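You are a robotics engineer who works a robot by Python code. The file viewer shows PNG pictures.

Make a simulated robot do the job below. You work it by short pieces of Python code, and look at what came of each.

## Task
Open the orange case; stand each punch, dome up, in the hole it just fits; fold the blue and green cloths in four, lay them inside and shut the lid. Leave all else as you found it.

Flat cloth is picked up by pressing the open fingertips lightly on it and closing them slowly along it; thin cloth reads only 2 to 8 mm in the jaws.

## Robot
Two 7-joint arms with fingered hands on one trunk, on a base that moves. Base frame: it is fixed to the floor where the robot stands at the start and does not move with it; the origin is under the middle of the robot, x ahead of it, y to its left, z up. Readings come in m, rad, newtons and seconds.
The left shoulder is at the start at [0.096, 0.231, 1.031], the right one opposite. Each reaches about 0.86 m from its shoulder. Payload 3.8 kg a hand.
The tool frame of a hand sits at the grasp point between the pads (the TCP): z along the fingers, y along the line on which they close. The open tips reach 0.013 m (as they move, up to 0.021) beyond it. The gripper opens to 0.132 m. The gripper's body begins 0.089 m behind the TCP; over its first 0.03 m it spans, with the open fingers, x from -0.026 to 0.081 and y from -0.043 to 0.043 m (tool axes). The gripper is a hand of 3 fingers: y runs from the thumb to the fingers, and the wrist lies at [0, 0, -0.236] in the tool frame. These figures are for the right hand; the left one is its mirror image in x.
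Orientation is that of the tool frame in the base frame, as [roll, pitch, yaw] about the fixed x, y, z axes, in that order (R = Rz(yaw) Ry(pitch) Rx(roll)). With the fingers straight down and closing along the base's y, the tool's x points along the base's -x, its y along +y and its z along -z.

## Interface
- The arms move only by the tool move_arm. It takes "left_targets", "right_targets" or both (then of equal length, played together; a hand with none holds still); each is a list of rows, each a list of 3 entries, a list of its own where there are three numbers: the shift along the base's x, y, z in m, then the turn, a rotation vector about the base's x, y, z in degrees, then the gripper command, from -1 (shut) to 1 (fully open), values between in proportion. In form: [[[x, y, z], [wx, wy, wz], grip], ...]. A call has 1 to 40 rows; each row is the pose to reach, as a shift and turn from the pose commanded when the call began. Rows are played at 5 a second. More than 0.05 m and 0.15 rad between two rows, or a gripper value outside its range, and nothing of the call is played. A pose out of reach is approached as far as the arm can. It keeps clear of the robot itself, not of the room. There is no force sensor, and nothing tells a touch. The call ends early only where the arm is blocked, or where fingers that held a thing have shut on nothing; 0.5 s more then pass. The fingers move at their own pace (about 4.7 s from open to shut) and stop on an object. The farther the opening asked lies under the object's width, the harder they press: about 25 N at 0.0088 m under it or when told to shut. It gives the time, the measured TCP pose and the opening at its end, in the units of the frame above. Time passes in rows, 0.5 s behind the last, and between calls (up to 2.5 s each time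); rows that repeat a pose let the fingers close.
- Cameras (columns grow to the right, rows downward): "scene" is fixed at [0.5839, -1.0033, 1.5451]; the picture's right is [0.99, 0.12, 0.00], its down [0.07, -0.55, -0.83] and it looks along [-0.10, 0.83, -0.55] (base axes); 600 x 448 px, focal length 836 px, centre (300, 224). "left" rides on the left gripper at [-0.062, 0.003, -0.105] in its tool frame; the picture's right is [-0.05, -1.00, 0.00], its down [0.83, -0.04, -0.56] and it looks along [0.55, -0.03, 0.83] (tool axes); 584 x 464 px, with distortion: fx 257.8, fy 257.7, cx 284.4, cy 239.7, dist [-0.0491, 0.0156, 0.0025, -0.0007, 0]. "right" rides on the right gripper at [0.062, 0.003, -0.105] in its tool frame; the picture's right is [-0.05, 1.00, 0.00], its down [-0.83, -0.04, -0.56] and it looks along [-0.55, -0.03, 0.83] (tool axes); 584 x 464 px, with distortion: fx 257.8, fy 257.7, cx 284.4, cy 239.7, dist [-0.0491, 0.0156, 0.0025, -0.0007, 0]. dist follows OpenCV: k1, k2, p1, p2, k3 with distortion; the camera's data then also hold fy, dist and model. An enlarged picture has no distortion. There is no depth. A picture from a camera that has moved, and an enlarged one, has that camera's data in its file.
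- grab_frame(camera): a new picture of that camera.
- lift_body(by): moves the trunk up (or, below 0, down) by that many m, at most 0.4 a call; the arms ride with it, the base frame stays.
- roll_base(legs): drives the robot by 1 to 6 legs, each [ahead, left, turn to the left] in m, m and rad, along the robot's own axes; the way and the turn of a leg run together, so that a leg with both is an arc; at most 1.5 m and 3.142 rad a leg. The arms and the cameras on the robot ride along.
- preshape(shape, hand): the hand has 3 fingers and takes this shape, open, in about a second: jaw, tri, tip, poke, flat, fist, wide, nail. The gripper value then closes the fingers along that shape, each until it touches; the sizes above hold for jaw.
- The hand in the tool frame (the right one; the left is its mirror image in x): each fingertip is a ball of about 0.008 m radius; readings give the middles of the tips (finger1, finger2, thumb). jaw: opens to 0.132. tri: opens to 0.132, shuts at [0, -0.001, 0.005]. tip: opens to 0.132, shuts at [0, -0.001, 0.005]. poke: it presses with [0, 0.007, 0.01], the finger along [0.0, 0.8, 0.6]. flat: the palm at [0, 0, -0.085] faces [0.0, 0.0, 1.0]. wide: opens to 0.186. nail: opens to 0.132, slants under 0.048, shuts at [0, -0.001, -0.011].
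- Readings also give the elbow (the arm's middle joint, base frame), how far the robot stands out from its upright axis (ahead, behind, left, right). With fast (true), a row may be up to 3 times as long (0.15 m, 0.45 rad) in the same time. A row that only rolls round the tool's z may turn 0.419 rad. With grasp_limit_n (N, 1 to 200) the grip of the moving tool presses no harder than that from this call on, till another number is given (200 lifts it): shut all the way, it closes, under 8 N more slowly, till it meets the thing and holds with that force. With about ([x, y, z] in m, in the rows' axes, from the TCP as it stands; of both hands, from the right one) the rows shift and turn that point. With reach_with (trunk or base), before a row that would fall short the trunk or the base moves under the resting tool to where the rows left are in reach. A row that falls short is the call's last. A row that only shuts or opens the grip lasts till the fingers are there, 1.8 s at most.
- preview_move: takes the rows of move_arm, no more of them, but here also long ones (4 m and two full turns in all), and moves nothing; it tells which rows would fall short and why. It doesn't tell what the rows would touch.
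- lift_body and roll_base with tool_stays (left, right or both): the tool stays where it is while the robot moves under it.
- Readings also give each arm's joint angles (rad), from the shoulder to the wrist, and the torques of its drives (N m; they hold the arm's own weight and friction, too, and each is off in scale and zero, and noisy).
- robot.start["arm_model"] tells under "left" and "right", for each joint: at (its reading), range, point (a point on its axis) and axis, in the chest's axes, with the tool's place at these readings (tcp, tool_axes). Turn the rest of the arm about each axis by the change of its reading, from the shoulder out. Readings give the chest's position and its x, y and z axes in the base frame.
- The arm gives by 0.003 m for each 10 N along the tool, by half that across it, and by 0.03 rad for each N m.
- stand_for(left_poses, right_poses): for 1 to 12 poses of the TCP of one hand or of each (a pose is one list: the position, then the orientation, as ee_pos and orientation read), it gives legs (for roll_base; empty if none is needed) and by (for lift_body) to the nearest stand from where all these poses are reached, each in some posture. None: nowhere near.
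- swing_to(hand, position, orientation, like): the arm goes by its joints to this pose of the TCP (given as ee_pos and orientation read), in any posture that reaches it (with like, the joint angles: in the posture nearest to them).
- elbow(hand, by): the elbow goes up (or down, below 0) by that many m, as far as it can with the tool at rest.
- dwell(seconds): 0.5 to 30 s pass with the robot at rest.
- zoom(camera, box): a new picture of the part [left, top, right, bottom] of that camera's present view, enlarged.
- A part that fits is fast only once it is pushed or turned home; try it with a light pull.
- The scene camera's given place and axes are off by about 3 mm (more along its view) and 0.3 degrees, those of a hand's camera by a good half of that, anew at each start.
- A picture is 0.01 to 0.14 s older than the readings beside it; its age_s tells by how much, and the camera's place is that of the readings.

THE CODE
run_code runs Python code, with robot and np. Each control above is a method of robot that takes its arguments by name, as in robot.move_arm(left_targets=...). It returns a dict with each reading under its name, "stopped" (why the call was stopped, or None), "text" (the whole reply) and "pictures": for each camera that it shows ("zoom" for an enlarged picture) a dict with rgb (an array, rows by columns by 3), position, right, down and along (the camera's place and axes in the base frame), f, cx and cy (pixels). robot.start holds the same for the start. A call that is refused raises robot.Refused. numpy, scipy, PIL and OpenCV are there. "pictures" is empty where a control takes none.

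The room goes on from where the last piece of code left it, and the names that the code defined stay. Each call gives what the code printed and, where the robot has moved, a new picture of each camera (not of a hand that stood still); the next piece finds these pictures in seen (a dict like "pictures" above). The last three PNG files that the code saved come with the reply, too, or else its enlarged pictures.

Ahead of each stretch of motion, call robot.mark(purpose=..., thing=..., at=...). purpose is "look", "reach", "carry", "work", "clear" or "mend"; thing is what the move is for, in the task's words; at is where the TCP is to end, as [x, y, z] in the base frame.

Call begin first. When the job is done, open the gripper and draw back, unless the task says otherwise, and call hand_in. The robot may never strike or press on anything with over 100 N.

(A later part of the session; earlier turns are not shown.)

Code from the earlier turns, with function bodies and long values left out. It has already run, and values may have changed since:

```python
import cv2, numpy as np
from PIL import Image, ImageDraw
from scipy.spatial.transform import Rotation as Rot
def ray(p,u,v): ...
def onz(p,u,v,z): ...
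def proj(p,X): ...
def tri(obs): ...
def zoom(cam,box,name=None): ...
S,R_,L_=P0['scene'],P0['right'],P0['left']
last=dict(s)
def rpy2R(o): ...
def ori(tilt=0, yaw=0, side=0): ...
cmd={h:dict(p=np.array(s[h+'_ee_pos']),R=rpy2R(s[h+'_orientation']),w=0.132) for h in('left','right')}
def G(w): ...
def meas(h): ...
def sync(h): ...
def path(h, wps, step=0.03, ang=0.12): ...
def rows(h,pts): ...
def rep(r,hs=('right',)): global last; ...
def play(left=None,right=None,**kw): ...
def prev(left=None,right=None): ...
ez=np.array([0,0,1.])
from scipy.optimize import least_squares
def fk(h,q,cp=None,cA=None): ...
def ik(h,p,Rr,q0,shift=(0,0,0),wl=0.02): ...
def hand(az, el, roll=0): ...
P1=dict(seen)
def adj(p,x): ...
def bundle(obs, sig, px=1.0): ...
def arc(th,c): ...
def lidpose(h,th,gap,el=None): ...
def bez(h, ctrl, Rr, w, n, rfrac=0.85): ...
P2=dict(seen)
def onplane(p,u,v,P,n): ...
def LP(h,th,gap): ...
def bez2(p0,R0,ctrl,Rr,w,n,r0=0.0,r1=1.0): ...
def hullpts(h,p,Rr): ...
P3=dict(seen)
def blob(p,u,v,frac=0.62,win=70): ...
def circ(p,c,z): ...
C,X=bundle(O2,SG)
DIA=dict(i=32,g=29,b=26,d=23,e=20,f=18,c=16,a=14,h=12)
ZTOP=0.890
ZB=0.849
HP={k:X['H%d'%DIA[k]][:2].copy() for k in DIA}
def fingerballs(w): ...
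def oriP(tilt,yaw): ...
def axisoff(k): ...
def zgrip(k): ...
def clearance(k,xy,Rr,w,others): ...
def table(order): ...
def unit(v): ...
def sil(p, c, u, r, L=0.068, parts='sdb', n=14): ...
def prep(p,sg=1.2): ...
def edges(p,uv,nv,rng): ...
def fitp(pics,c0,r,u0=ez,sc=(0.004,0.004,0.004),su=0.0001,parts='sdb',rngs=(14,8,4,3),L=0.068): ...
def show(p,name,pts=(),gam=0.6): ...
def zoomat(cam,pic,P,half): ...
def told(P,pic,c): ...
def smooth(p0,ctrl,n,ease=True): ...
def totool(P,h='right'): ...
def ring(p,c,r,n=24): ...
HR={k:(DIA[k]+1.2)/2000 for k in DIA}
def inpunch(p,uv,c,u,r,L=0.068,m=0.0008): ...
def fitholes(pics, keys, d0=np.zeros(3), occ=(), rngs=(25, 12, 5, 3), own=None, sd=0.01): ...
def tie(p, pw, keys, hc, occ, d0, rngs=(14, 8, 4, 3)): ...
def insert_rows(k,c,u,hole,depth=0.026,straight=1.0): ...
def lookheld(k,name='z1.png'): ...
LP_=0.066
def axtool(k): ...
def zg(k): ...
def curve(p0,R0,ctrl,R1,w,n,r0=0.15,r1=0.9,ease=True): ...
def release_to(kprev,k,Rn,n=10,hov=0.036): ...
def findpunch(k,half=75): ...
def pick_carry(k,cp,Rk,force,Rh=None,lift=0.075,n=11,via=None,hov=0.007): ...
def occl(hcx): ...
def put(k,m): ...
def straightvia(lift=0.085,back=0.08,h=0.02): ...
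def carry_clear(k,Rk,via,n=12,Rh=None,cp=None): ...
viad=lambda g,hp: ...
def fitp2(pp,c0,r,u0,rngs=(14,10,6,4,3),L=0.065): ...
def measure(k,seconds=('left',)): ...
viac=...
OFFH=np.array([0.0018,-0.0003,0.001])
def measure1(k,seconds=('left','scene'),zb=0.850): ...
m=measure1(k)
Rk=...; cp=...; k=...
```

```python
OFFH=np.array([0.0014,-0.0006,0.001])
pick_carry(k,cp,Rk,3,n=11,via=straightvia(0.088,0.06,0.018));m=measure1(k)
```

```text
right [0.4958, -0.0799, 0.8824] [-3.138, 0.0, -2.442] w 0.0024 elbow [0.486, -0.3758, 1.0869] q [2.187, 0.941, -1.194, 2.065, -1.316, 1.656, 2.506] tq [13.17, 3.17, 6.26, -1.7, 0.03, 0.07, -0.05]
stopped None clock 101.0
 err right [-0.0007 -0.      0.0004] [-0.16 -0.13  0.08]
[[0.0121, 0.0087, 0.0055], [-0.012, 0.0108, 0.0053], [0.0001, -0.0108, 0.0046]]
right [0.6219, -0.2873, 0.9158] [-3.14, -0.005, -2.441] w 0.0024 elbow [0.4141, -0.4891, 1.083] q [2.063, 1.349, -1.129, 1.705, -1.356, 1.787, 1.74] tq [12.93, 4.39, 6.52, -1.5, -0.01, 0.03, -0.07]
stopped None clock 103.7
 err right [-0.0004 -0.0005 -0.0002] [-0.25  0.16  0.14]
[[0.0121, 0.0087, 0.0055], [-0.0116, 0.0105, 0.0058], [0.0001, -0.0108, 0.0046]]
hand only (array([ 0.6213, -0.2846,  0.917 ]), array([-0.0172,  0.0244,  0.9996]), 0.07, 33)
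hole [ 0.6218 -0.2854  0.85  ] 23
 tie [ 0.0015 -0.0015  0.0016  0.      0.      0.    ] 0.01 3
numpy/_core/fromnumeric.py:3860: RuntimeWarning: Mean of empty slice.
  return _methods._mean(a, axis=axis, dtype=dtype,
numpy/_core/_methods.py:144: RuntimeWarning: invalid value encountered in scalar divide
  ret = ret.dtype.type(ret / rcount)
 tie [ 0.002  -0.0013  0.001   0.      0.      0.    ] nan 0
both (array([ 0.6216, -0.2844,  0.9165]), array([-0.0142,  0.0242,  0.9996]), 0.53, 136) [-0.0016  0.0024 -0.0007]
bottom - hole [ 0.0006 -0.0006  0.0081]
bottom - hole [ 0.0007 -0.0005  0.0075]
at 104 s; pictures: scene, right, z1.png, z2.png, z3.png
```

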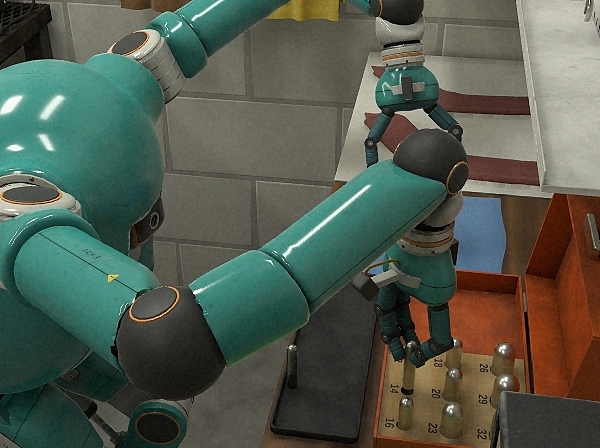

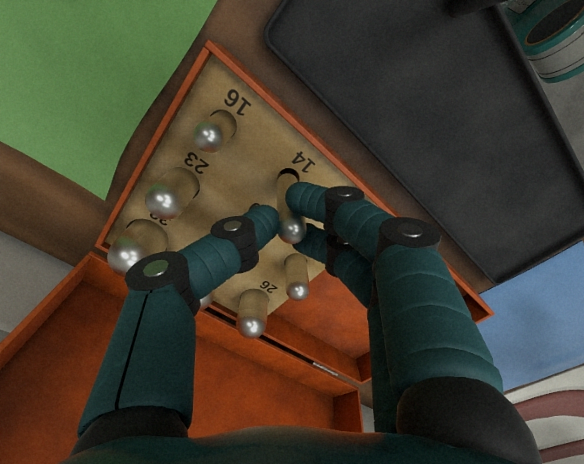

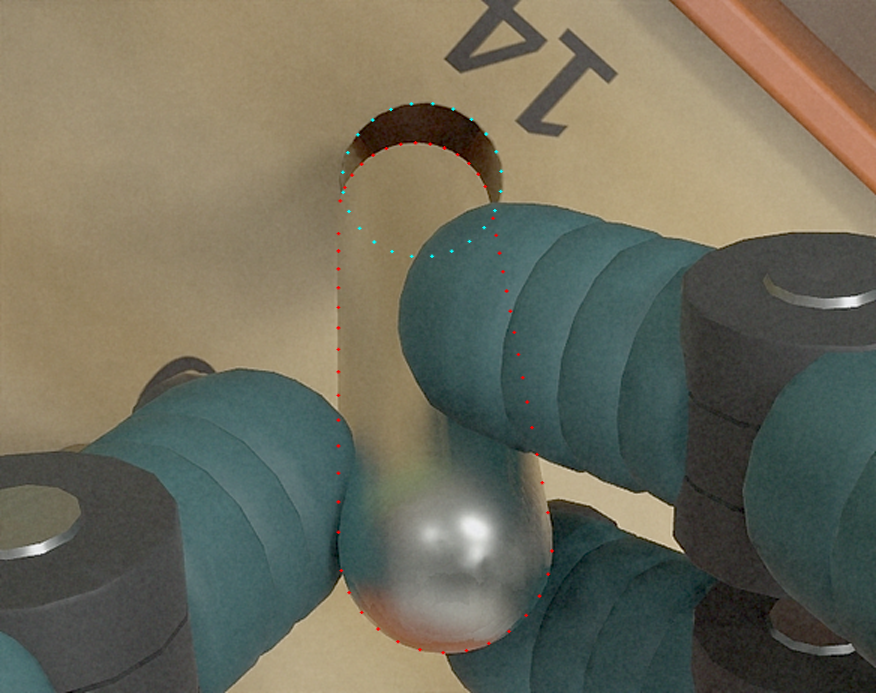

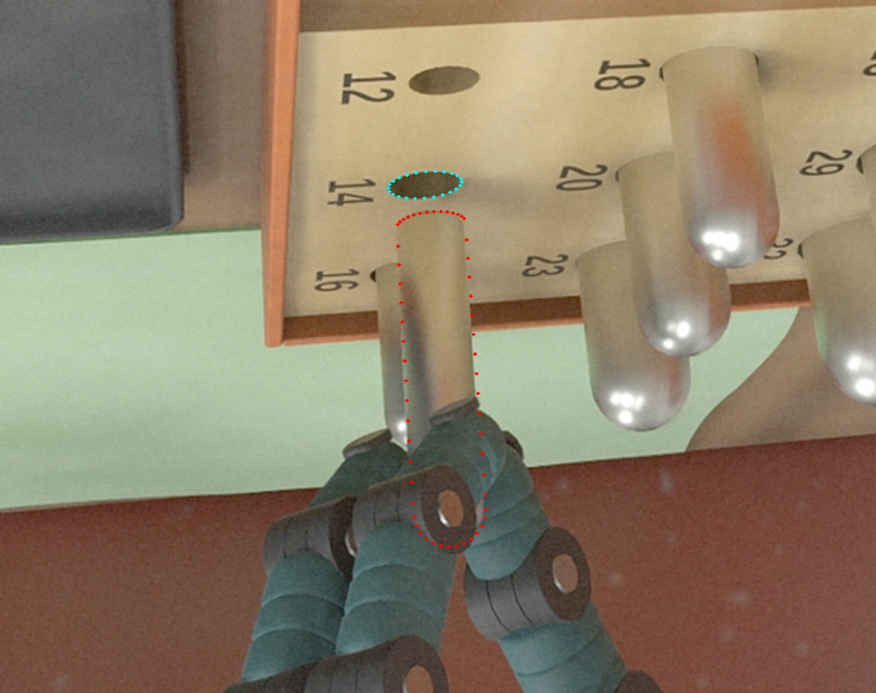

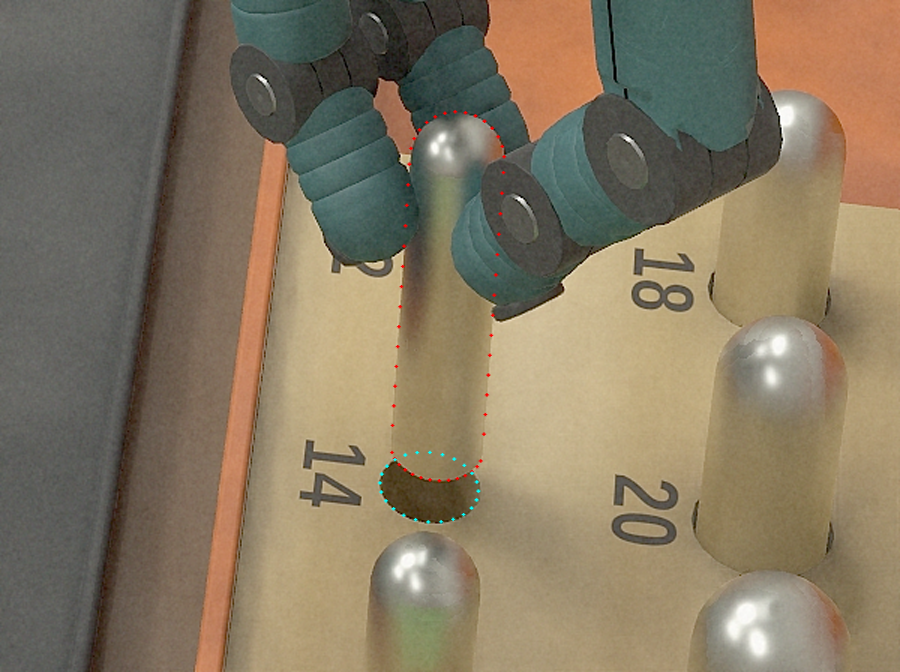

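```python
if put(k,m):
    k='h';Rk=oriP(0,40);OFFT=np.array([0.0025,-0.0012,0])
    _ax=axtool
    def axtool(k): return np.array([-0.001,0.003,0.005]) if k=='h' else _ax(k)
    release_to('a',k,Rk,n=7);cp=findpunch(k,55)
    carry_clear(k,Rk,straightvia(0.088,0.05,0.018))
```

```text
right [0.6223, -0.2879, 0.8837] [3.117, 0.002, -2.441] w 0.0024 elbow [0.4111, -0.495, 1.07] q [1.991, 1.36, -1.134, 1.726, -1.37, 1.716, 1.73] tq [12.53, 4.94, 6.81, -1.09, 0.0, -0.01, -0.05]
stopped None clock 105.6
 err right [-0.0001 -0.0001  0.0003] [-0.23  0.01  0.14]
top above block 0.0418 slip [ 0.0002  0.0002 -0.0003] (0.049214787771758, 18)
right [0.6214, -0.2877, 0.9155] [3.115, 0.004, -2.442] w 0.017 elbow [0.4111, -0.4912, 1.0849] q [2.072, 1.361, -1.148, 1.693, -1.328, 1.768, 1.723] tq [12.4, 3.7, 6.75, -1.56, 0.01, 0.16, 0.01]
stopped None clock 107.5
 err right [-0.      0.0001  0.0001] [-0.07 -0.01  0.09]
right [0.4863, -0.27, 0.9196] [-3.14, 0.002, -2.441] w 0.0219 elbow [0.353, -0.532, 1.1003] q [2.063, 1.583, -1.04, 2.234, -1.162, 1.719, 2.063] tq [8.36, 3.34, 5.38, -2.14, 0.04, 0.0, -0.07]
stopped None clock 109.2
 err right [-0.0002  0.0002  0.0006] [ 0.   -0.15  0.14]
punch h [ 0.4848 -0.2671  0.8839] shift [-0.0005  0.0001 -0.0001] (0.6088867109452452, 38)
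rim 0.014 {'f': 0.036, 'a': 0.038}
at 109 s; pictures: scene, right, z3.png, z1.png
```

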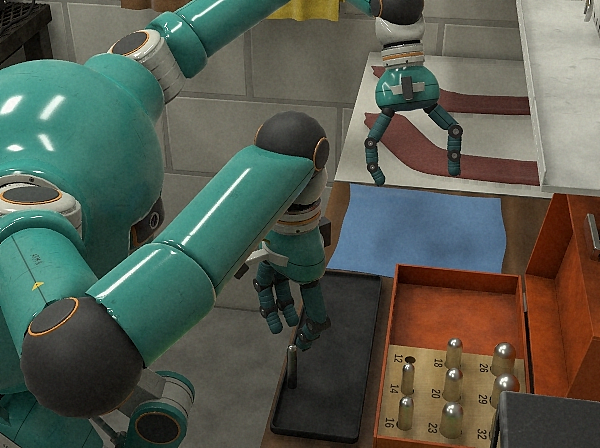

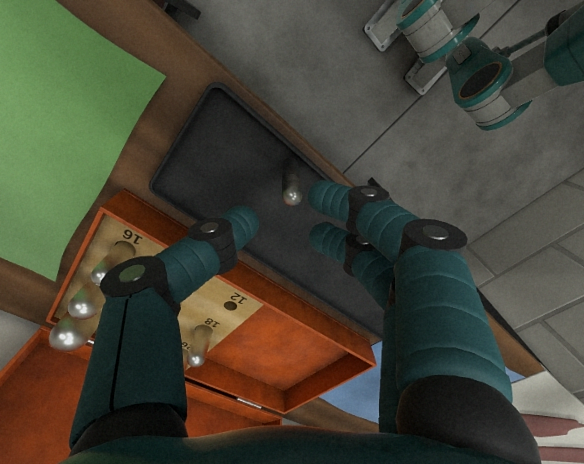

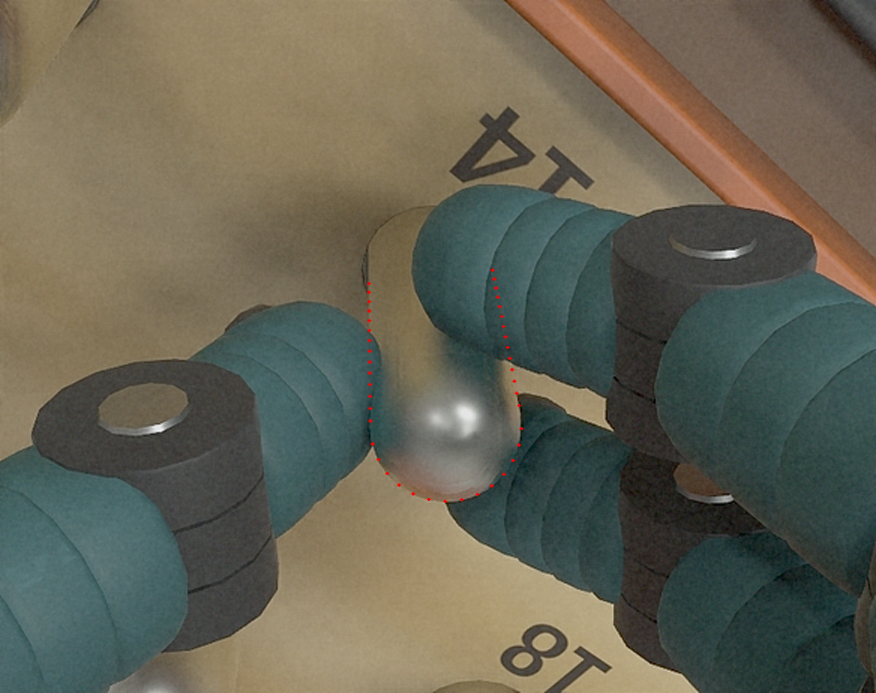

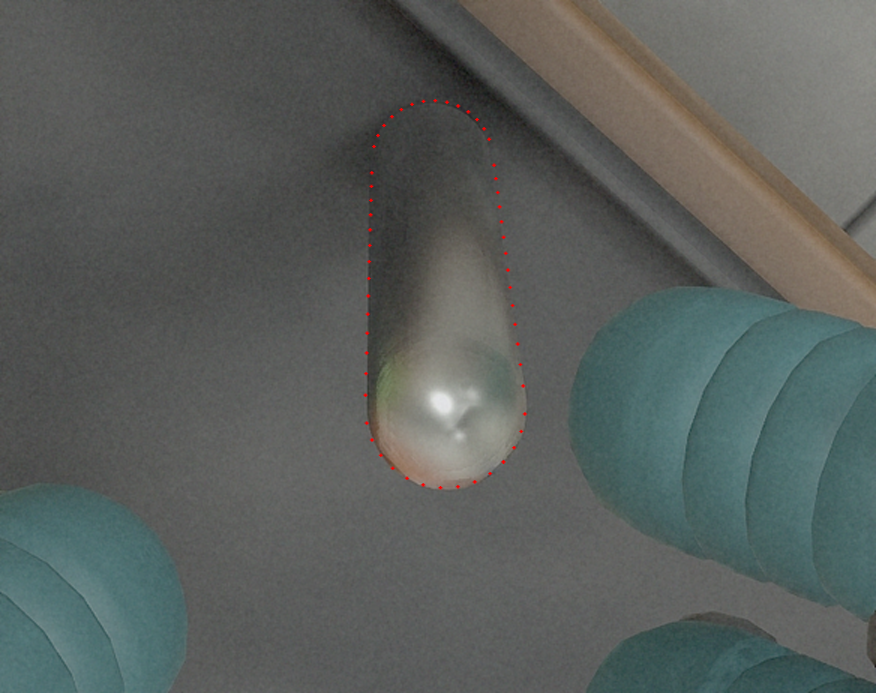

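```python
p0=cmd['right']['p'];g=np.array([cp[0],cp[1],zg(k)])-Rk.apply(axtool(k));w=0.022
r=play(right=[(g+[0,0,(p0[2]-g[2])*a],Rk,w) for a in(0.6,0.25,0.05,0)]+[(g,Rk,w-0.005),(g,Rk,0.0),(g,Rk,0.0)],grasp_limit_n=2.5);print(r['right_fingertips'])
pic=robot.grab_frame(camera='right')['pictures']['right'];z=zoomat('right',pic,cp-0.02*ez,55)
f=fitp2([(z,'sdb')],cp,0.006,ez);print(f,totool(f[0]));show(z,'z1.png',[(sil(z,f[0],f[1],0.006,0.065)[0],(255,0,0))])
zs=zoomat('scene',adj(S,C['s']),cp-0.015*ez,55);show(zs,'z2.png')
```

```text
right [0.4857, -0.2697, 0.8832] [3.141, 0.002, -2.441] w 0.0011 elbow [0.3499, -0.5351, 1.092] q [2.011, 1.593, -1.107, 2.285, -1.241, 1.63, 2.065] tq [8.59, 3.42, 5.59, -2.05, 0.02, 0.08, -0.04]
stopped None clock 111.8
 err right [-0.0002  0.0003  0.0002] [ 0.1  -0.07  0.14]
[[0.0122, 0.0079, 0.0059], [-0.0118, 0.0083, 0.0058], [0.0002, -0.0107, 0.004]]
(array([ 0.4848, -0.2682,  0.8847]), array([-0.0143,  0.0002,  0.9999]), 0.09, 30) [-0.0003  0.0017 -0.0015]
at 112 s; pictures: scene, right, z1.png, z2.png
```

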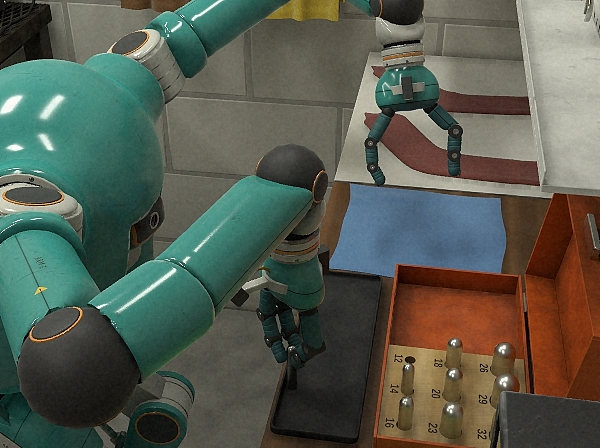

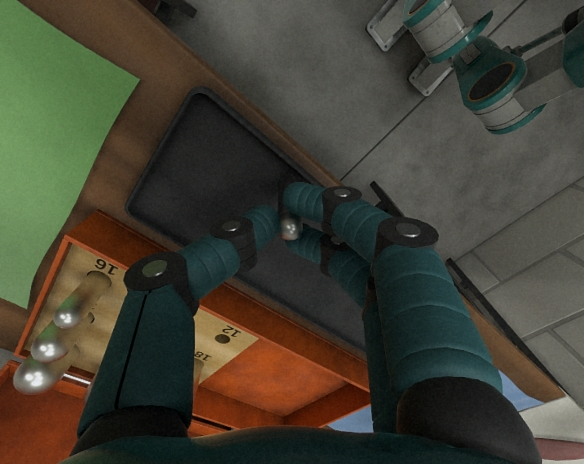

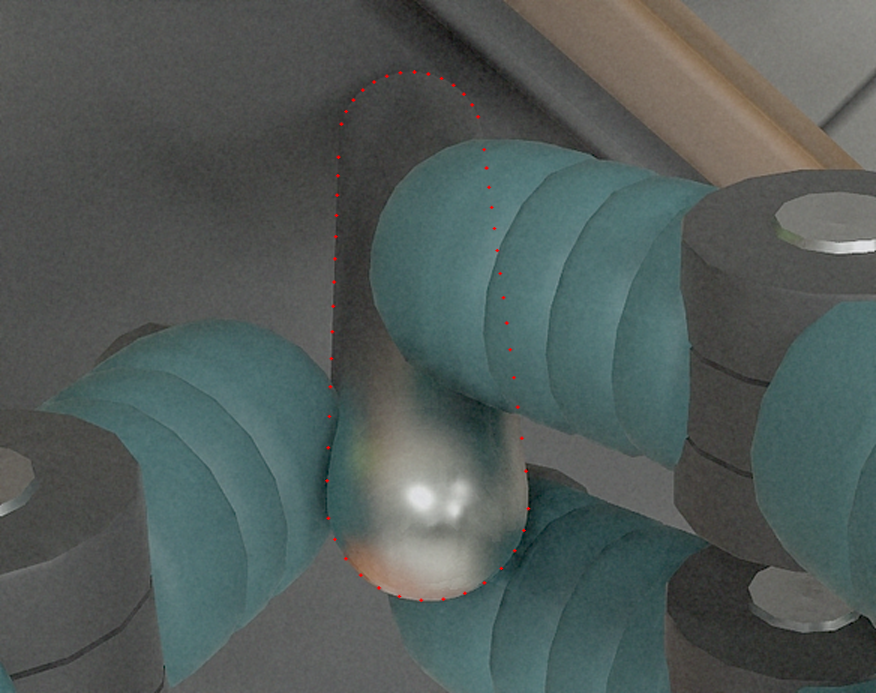

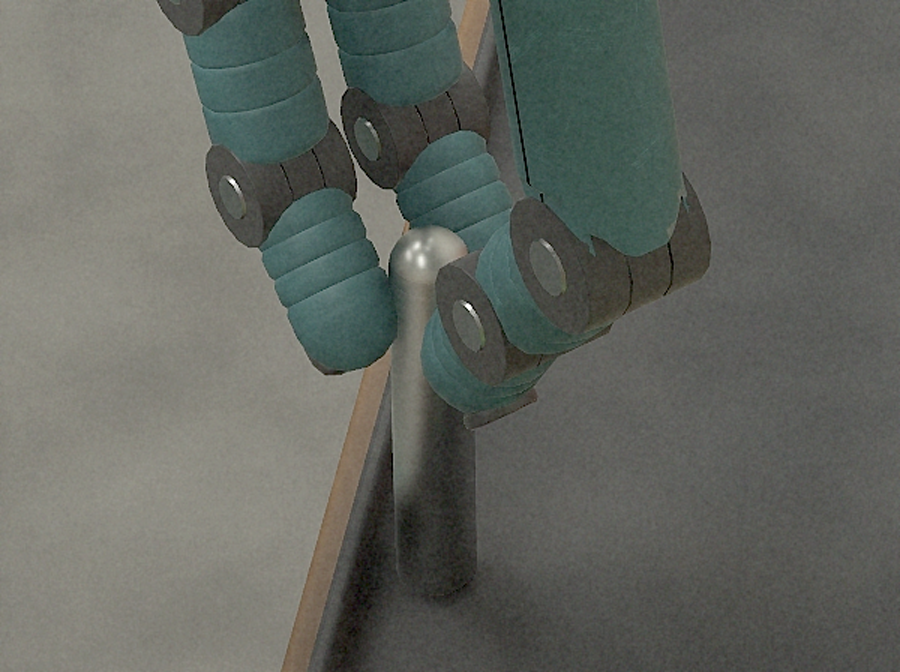

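```python
hp=np.array([*(HP[k]+[0.0012,-0.0008]),zg(k)+0.034])-Rk.apply([-0.0003,0.0017,0.005])
robot.mark(purpose='carry',thing='12 mm punch',at=list(hp-[0,0,0.034]))
via=straightvia(0.088,0.05,0.018)
r=play(right=[(g+[0,0,0.005],Rk,0.0),(g+[0,0,0.014],Rk,0.0)]+curve(g+[0,0,0.014],Rk,via(g,hp),Rk,0.0,9));print(r['right_fingertips'])
m=measure1(k)
```

```text
right [0.6248, -0.2336, 0.9176] [3.14, 0.0, -2.442] w 0.0 elbow [0.44, -0.4589, 1.0851] q [2.117, 1.229, -1.155, 1.691, -1.351, 1.782, 1.854] tq [13.69, 3.65, 6.56, -1.11, -0.03, 0.01, -0.02]
stopped None clock 114.2
 err right [ 0.0002 -0.0002  0.0006] [0.07 0.06 0.08]
[[0.0122, 0.0079, 0.0059], [-0.0118, 0.0083, 0.0058], [0.0002, -0.0107, 0.004]]
hand only (array([ 0.624 , -0.2318,  0.9186]), array([-0.0117,  0.0184,  0.9998]), 0.05, 33)
hole [ 0.6251 -0.2321  0.85  ] 21
 tie [ 0.0022 -0.0006  0.0019 -0.     -0.0001 -0.    ] 0.0 13
 tie [ 0.0024 -0.0008  0.0012 -0.     -0.     -0.    ] 0.01 1
both (array([ 0.6241, -0.2317,  0.9182]), array([-0.011 ,  0.0186,  0.9998]), 0.58, 126) [-0.0007  0.0019 -0.0006]
bottom - hole [-0.0004 -0.0008  0.0086]
bottom - hole [-0.0003 -0.0007  0.0082]
at 114 s; pictures: scene, right, z1.png, z2.png, z3.png
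```

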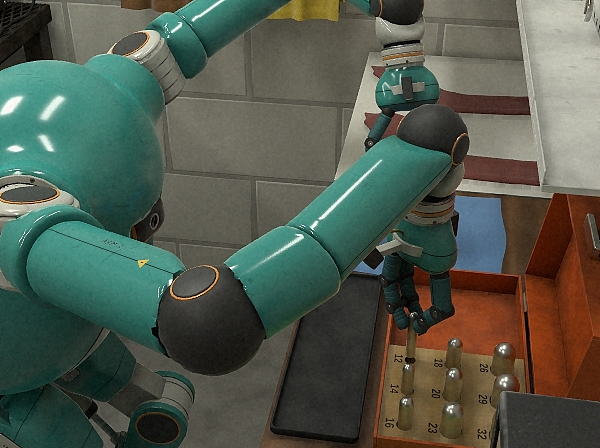

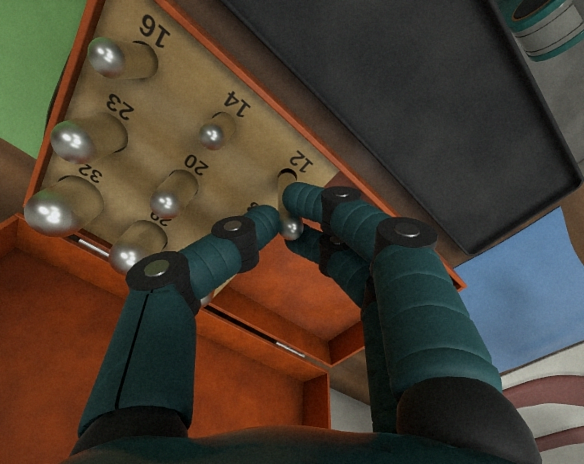

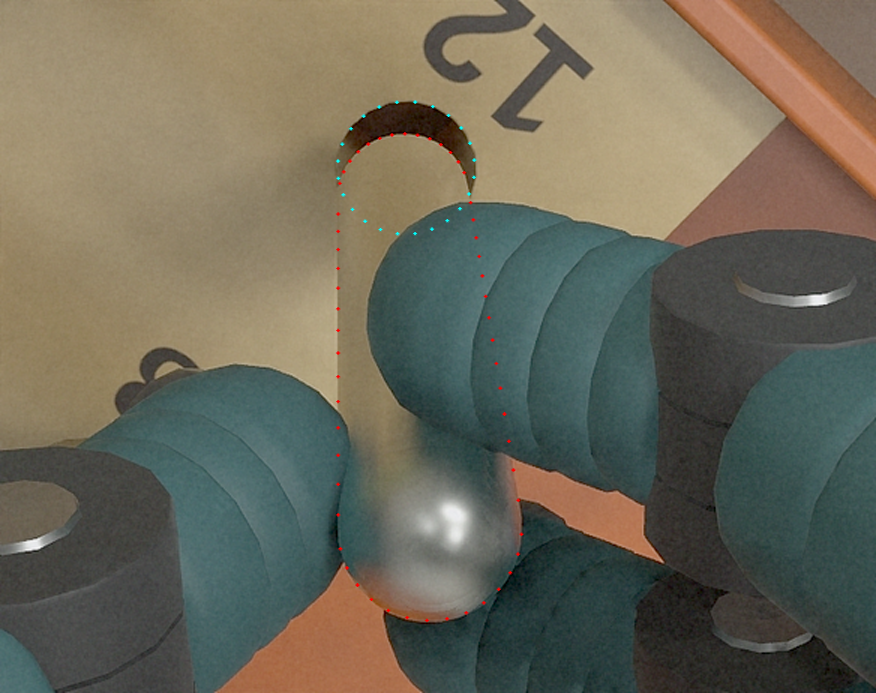

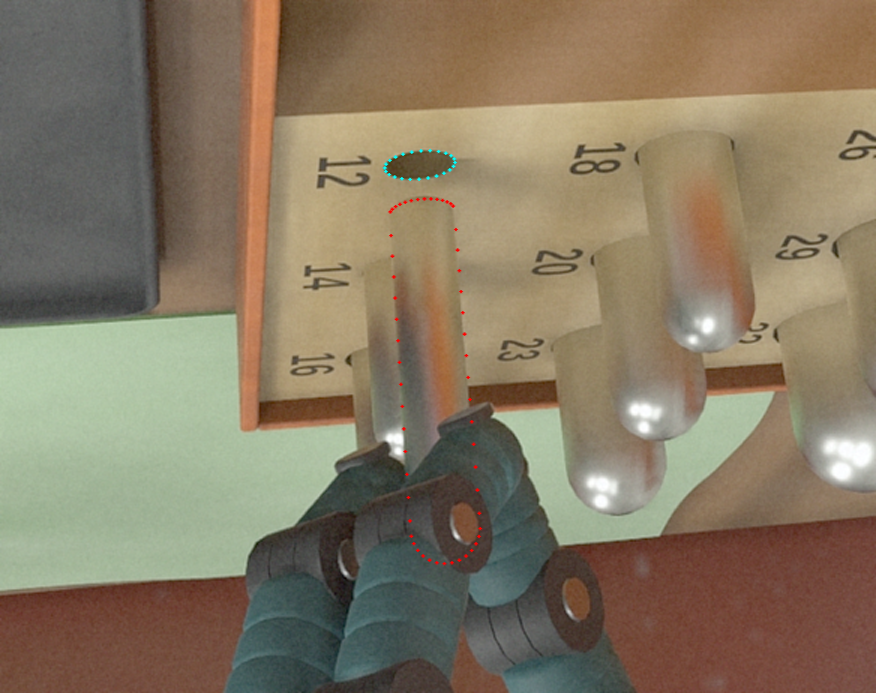

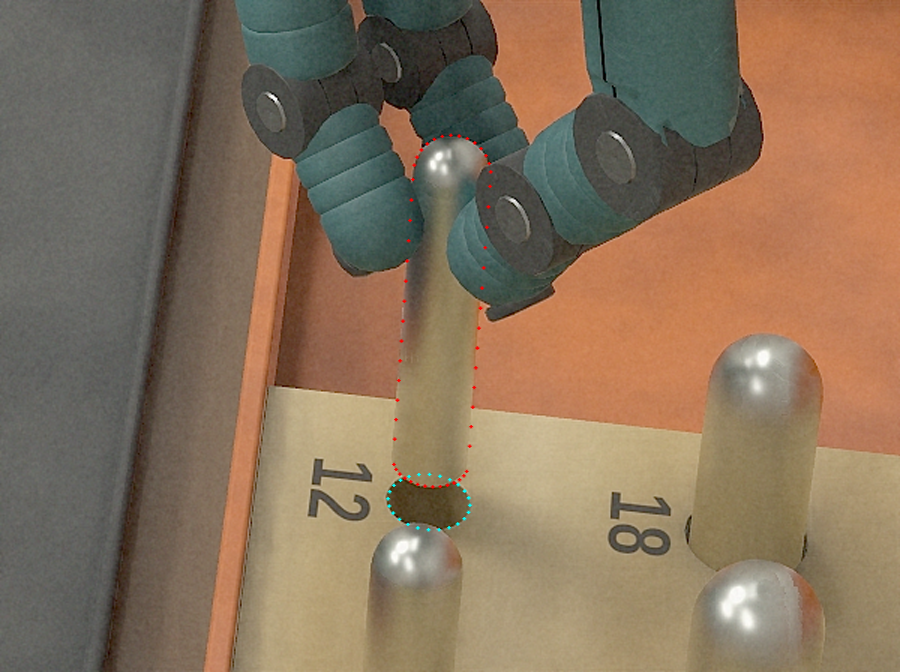

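```python
ok=put(k,m);print(ok)
if ok:
    p0,R0=cmd['right']['p'],cmd['right']['R']
    robot.mark(purpose='clear',thing='12 mm punch',at=list(p0+[0,0,0.035]))
    r=play(right=[(p0,R0,0.017),(p0+[0,0,0.012],R0,0.017),(p0+[0,0,0.035],R0,0.017)])
    P4={c:robot.grab_frame(camera=c)['pictures'][c] for c in('scene','left','right')}
    Bs=zoom('scene',[315,165,525,290],'z1.png')
```

```text
right [0.6249, -0.2333, 0.8843] [3.117, 0.005, -2.442] w 0.0 elbow [0.439, -0.4651, 1.0701] q [2.047, 1.237, -1.162, 1.719, -1.374, 1.712, 1.848] tq [13.68, 4.49, 6.71, -1.0, 0.01, 0.01, -0.05]
stopped None clock 115.9
 err right [-0.0006  0.0005  0.0005] [0.2  0.06 0.09]
top above block 0.0411 slip [ 0.0002  0.0001 -0.0001] (0.07301986965405464, 18)
True
right [0.625, -0.2335, 0.9188] [3.115, 0.005, -2.442] w 0.0157 elbow [0.4389, -0.46, 1.0831] q [2.105, 1.232, -1.136, 1.677, -1.337, 1.782, 1.841] tq [13.25, 3.21, 6.19, -1.44, -0.03, 0.06, -0.04]
stopped None clock 117.9
 err right [-0.0005  0.0003  0.    ] [0.29 0.13 0.09]
at 118 s; pictures: scene, right, z3.png, z1.png
```

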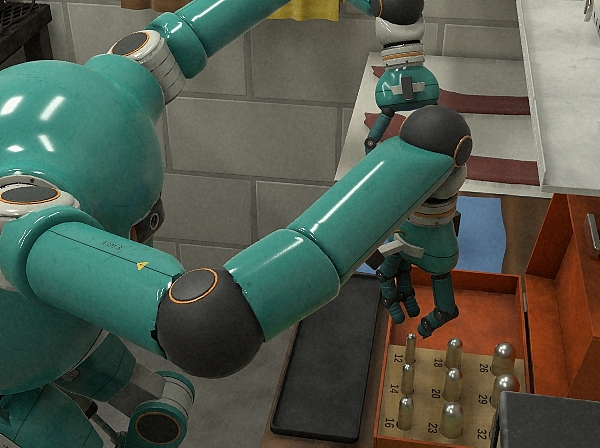

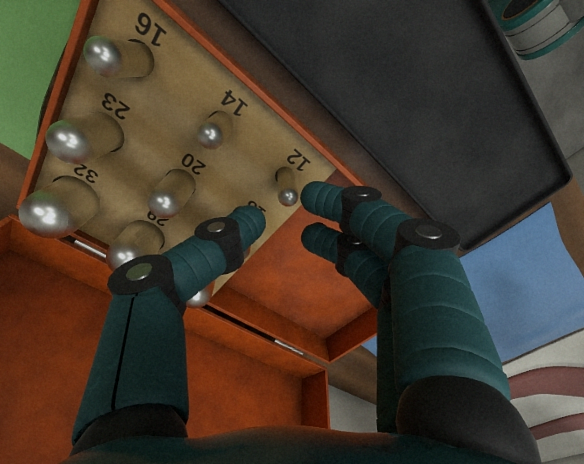

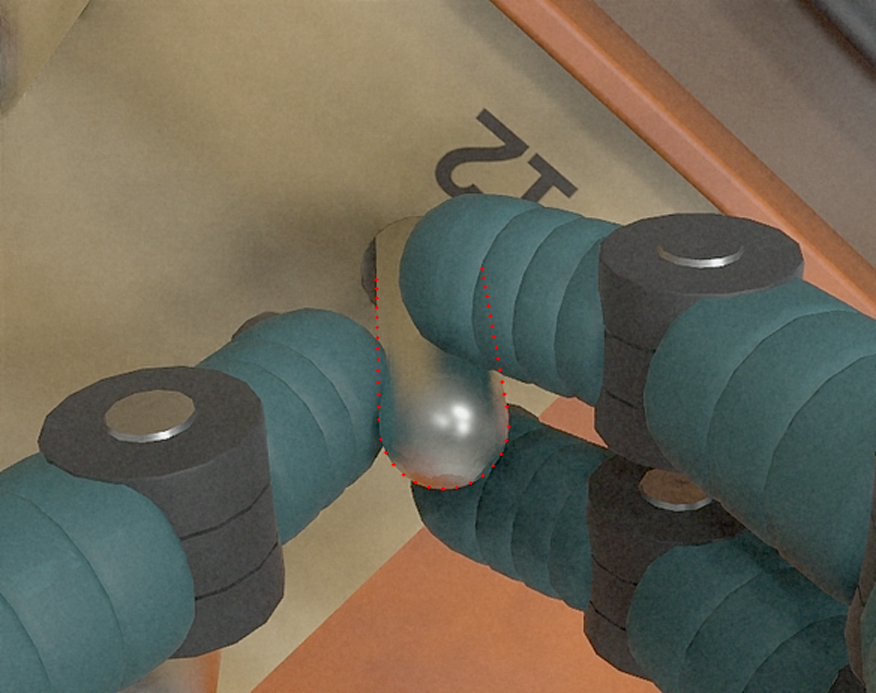

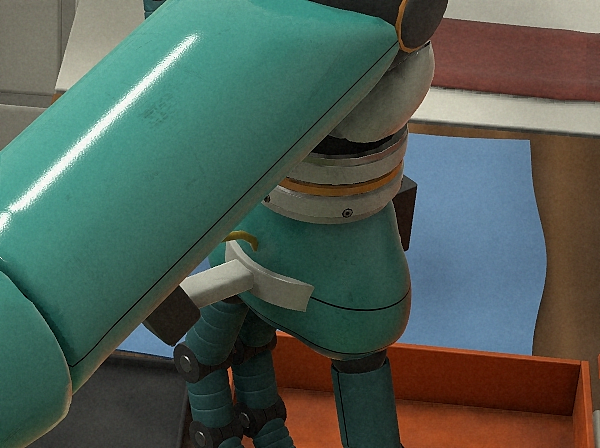

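```python
ZC=0.82
def ortho(p,xr,yr,z=ZC,res=0.0007,grid=0.05,gam=0.8):
    # top view as the robot sees it: +x up, +y to the left
    xs=np.arange(xr[1],xr[0],-res);ys=np.arange(yr[1],yr[0],-res);Xg,Yg=np.meshgrid(xs,ys,indexing='ij')
    Q=np.c_[Xg.ravel(),Yg.ravel(),np.full(Xg.size,z)];uv=proj(p,Q);dd=(Q-p['position']);ok=(dd@p['along'])/np.linalg.norm(dd,axis=1)>0.5;uv[~ok]=-100
    im=cv2.remap(p['rgb'],(uv[:,0]-0.5).reshape(Xg.shape).astype(np.float32),(uv[:,1]-0.5).reshape(Xg.shape).astype(np.float32),cv2.INTER_CUBIC)
    im=(255*(im/255.)**gam).astype(np.uint8).copy()
    if grid:
        ov=im.copy()
        for x in np.arange(np.ceil(xr[0]/grid),xr[1]/grid)*grid:
            i=int(round((xr[1]-x)/res));cv2.line(ov,(0,i),(im.shape[1],i),(255,255,255),1);cv2.putText(im,'%.2f'%x,(2,i-2),0,0.4,(255,255,0),1,cv2.LINE_AA);cv2.putText(ov,'%.2f'%x,(2,i-2),0,0.4,(255,255,0),1,cv2.LINE_AA)
        for y in np.arange(np.ceil(yr[0]/grid),yr[1]/grid)*grid:
            j=int(round((yr[1]-y)/res));cv2.line(ov,(j,0),(j,im.shape[0]),(255,255,255),1);cv2.putText(im,'%.2f'%y,(j+2,12),0,0.4,(255,255,0),1,cv2.LINE_AA);cv2.putText(ov,'%.2f'%y,(j+2,12),0,0.4,(255,255,0),1,cv2.LINE_AA)
        im=cv2.addWeighted(im,0.7,ov,0.3,0)
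    return im
def sv(name,*ims):
    h=max(i.shape[0] for i in ims);Image.fromarray(np.hstack([np.pad(i,((0,h-i.shape[0]),(0,4),(0,0))) for i in ims])).save(name)
xr=(0.44,0.86)
sv('z1.png',ortho(adj(P3['scene'],C['s']),xr,(-0.08,0.28)),ortho(adj(P1['left'],C['l']),xr,(-0.08,0.28)))
sv('z2.png',ortho(adj(P3['left'],C['l3']),xr,(-0.24,0.2)),ortho(adj(P2['right'],C['r2']),xr,(-0.7,-0.34)))
sv('z3.png',ortho(adj(P1['right'],C['r']),xr,(-0.7,-0.34)),ortho(adj(P3['right'],C['r3']),xr,(-0.7,-0.34)))
```

```text
at 118 s; pictures: z1.png, z2.png, z3.png
```

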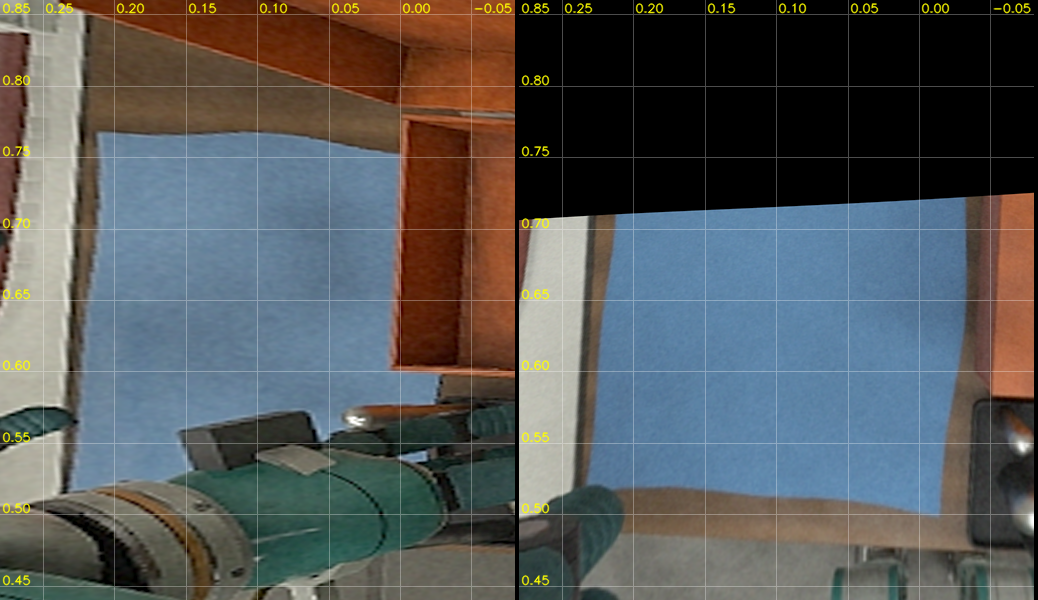

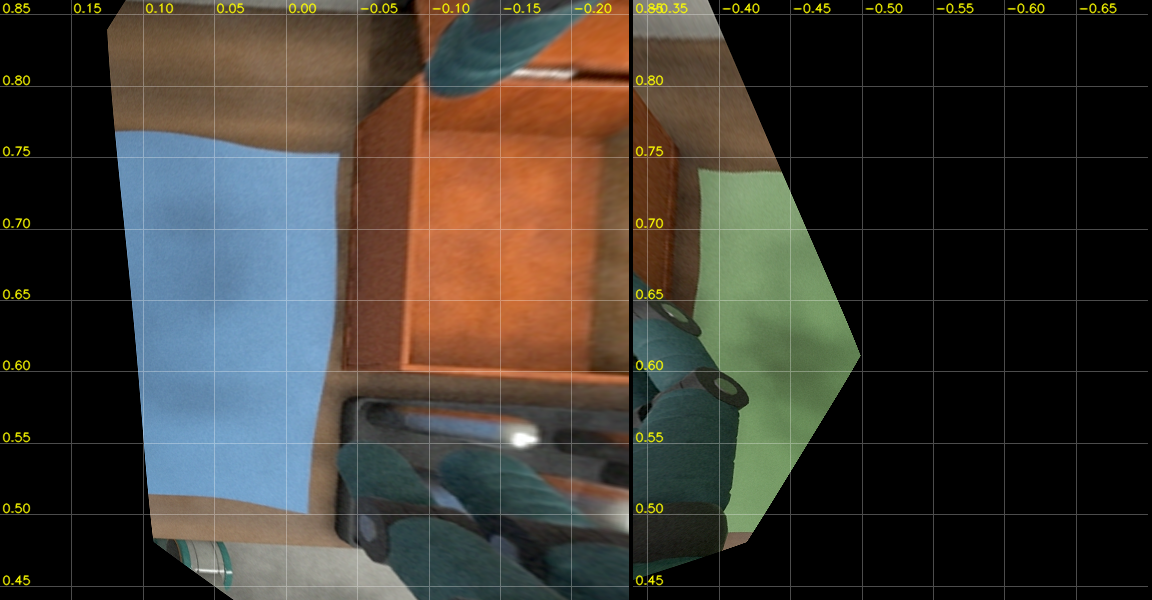

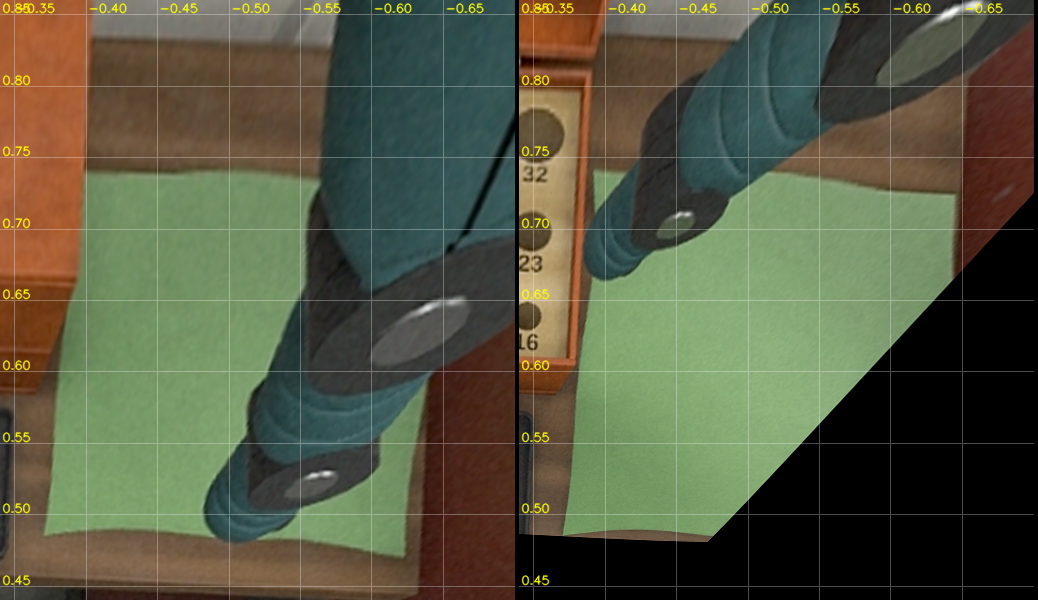

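```python
def shelfclear(h,pts):
    best=1
    for p,Rr,_ in pts:
        sx=1 if h=='right' else -1
        for q,rad in(([0,0,-0.236],0.039),([sx*0.065,0,-0.108],0.024),([-sx*0.04,0,-0.155],0.028),([0,0,-0.18],0.042),([0,0,-0.11],0.045)):
            Q=p+Rr.apply(q);xe=0.7267+0.05*(Q[1]+0.2076)
            d=np.linalg.norm([max(0,xe-Q[0]),max(0,-0.335-Q[1]),max(0,1.15-Q[2],Q[2]-1.185)])-rad;best=min(best,d)
    return round(float(best),3)
robot.mark(purpose='reach',thing='blue cloth',at=[0.722,0.0,0.832])
r=robot.roll_base(legs=[[0.0,0.10,0]]);rep(r,('left','right'));sync('left');sync('right');print(r['robot x, y, heading'],r['chest position'])
CY=-4.3;ca=np.array([np.cos(np.radians(CY)),np.sin(np.radians(CY)),0]);cb=np.array([-ca[1],ca[0],0])
def Rc(tilt,yaw=90): return Rot.from_rotvec(-cb*np.radians(tilt))*ori(0,yaw+CY)
pin={'right':np.array([0.722,0.0,0.832]),'left':np.array([0.728,0.181,0.832])}
end={'right':np.array([0.552,0.016,0.848]),'left':np.array([0.563,0.196,0.848])}
app={}
for h in('right','left'):
    a=pin[h]+[0,0,0.022];p0=cmd[h]['p']
    ctrl=[np.array([0.64,-0.02,0.93]),np.array([0.66,0.0,0.865]),a] if h=='right' else [np.array([0.64,0.18,0.87]),a]
    app[h]=curve(p0,cmd[h]['R'],ctrl,Rc(0),0.036,11,0.0,0.9);print(h,shelfclear(h,app[h]),[p.round(3).tolist() for p,_,_ in app[h]])
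def foldarc(h,p0,p1,hgt,t1,n=14,yaw=90):
    out=[]
    for i in range(1,n+1):
        t=i/n;u=(1-np.cos(np.pi*t))/2*0.6+t*0.4
        out.append((p0+(p1-p0)*u+ez*hgt*np.sin(np.pi*t),Rc(t1*min(1,t*1.15),yaw),0.0))
    return out
fa={h:foldarc(h,pin[h],end[h],0.065,38) for h in pin}
for h in fa: print(shelfclear(h,fa[h]))
prev(left=app['left']+[(pin['left'],Rc(0),0)]+fa['left'],right=app['right']+[(pin['right'],Rc(0),0)]+fa['right'])
```

```text
left [0.6193, 0.1617, 0.9504] [-2.97, -0.438, -1.567] w 0.0877 elbow [0.4108, 0.507, 1.145] q [2.438, 1.316, -1.543, 1.876, -1.121, 1.122, 1.094] tq [9.14, 1.99, 5.07, -0.67, 0.1, -0.29, -0.05]
right [0.6251, -0.1314, 0.9192] [3.117, 0.005, -2.44] w 0.0157 elbow [0.4401, -0.3578, 1.083] q [2.105, 1.232, -1.136, 1.677, -1.337, 1.782, 1.841] tq [13.29, 3.94, 6.4, -1.35, 0.04, 0.09, -0.04]
stopped None clock 119.7
[0.0881, 0.069, 0.008] [0.1429, 0.0718, 1.0133]
right 0.023 [[0.631, -0.092, 0.92], [0.638, -0.062, 0.915], [0.646, -0.04, 0.906], [0.655, -0.025, 0.896], [0.665, -0.014, 0.885], [0.676, -0.008, 0.876], [0.687, -0.004, 0.868], [0.698, -0.001, 0.862], [0.708, -0.0, 0.857], [0.717, -0.0, 0.855], [0.722, 0.0, 0.854]]
left 0.024 [[0.626, 0.166, 0.93], [0.635, 0.17, 0.913], [0.645, 0.173, 0.899], [0.656, 0.176, 0.887], [0.668, 0.177, 0.877], [0.68, 0.179, 0.87], [0.693, 0.18, 0.864], [0.704, 0.18, 0.86], [0.715, 0.181, 0.857], [0.723, 0.181, 0.855], [0.728, 0.181, 0.854]]
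0.036
0.038
every row is in reach
left fingertips at the last pose, as now bent (base frame): [[0.525, 0.211, 0.811], [0.523, 0.187, 0.811], [0.608, 0.192, 0.878]]
right fingertips at the last pose, as now bent (base frame): [[0.542, 0.004, 0.834], [0.544, 0.028, 0.833], [0.569, 0.014, 0.856]]
at 120 s; pictures: scene, right, left
```

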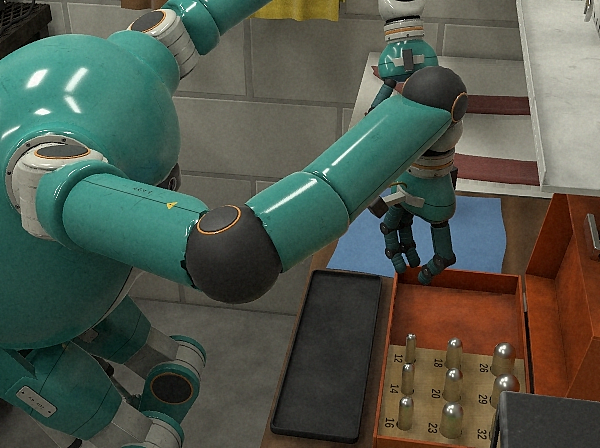

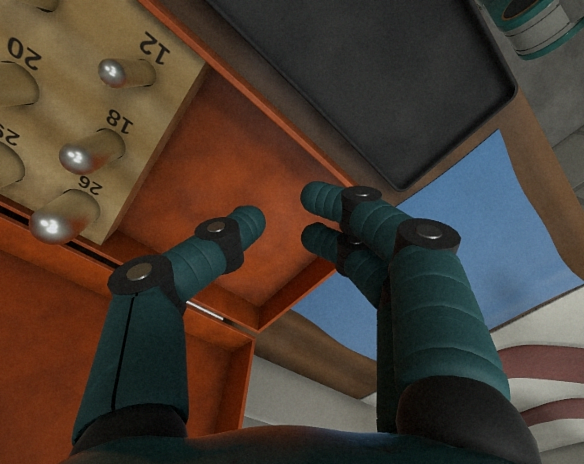

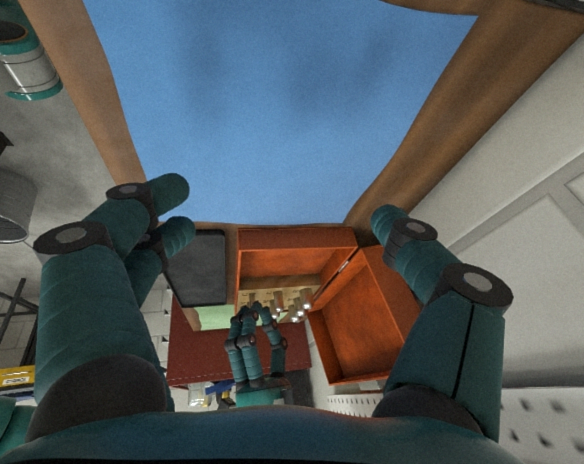

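```python
robot.mark(purpose='reach',thing='blue cloth',at=list(pin['right']))
r=play(left=app['left'],right=app['right'],grasp_limit_n=200);print(r['left_fingertips'],r['right_fingertips'])
def grab(c): return robot.grab_frame(camera=c)['pictures'][c]
def mark_tips(im,h,xr,yr,res=0.0007):
    p,Rr=meas(h)
    for t in last[h+'_fingertips']:
        Q=p+Rr.apply(t);cv2.circle(im,(int((yr[1]-Q[1])/res),int((xr[1]-Q[0])/res)),int(0.008/res),(255,0,0),1,cv2.LINE_AA)
    return im
xr=(0.6,0.82)
sv('z1.png',mark_tips(ortho(grab('left'),xr,(0.08,0.28),res=0.0004,grid=0.02),'left',xr,(0.08,0.28),0.0004),mark_tips(ortho(grab('right'),xr,(-0.08,0.12),res=0.0004,grid=0.02),'right',xr,(-0.08,0.12),0.0004))
```

```text
left [0.7276, 0.1805, 0.8541] [3.14, -0.004, -1.646] w 0.0365 elbow [0.4959, 0.369, 1.105] q [2.33, 0.803, -1.67, 1.122, -1.21, 1.484, 0.696] tq [12.53, 4.19, 4.34, -0.41, -0.03, 0.17, -0.07]
right [0.7224, 0.0002, 0.8538] [-3.14, 0.002, -1.65] w 0.0343 elbow [0.51, -0.2071, 1.0499] q [2.131, 0.703, -1.223, 1.098, -1.543, 1.703, 0.951] tq [18.48, 4.2, 5.59, -0.63, -0.06, 0.01, -0.05]
stopped None clock 122.4
 err left [-0.0004 -0.0005  0.0001] [-0.22  0.11 -0.01]
 err right [ 0.0004  0.0002 -0.0002] [ 0.11 -0.1  -0.24]
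[[-0.0118, 0.025, 0.0055], [0.0123, 0.025, 0.005], [-0.0003, -0.0273, 0.0043]] [[0.0117, 0.0253, 0.0053], [-0.0118, 0.0258, 0.0064], [0.0002, -0.0276, 0.0046]]
at 122 s; pictures: scene, right, left, z1.png
```

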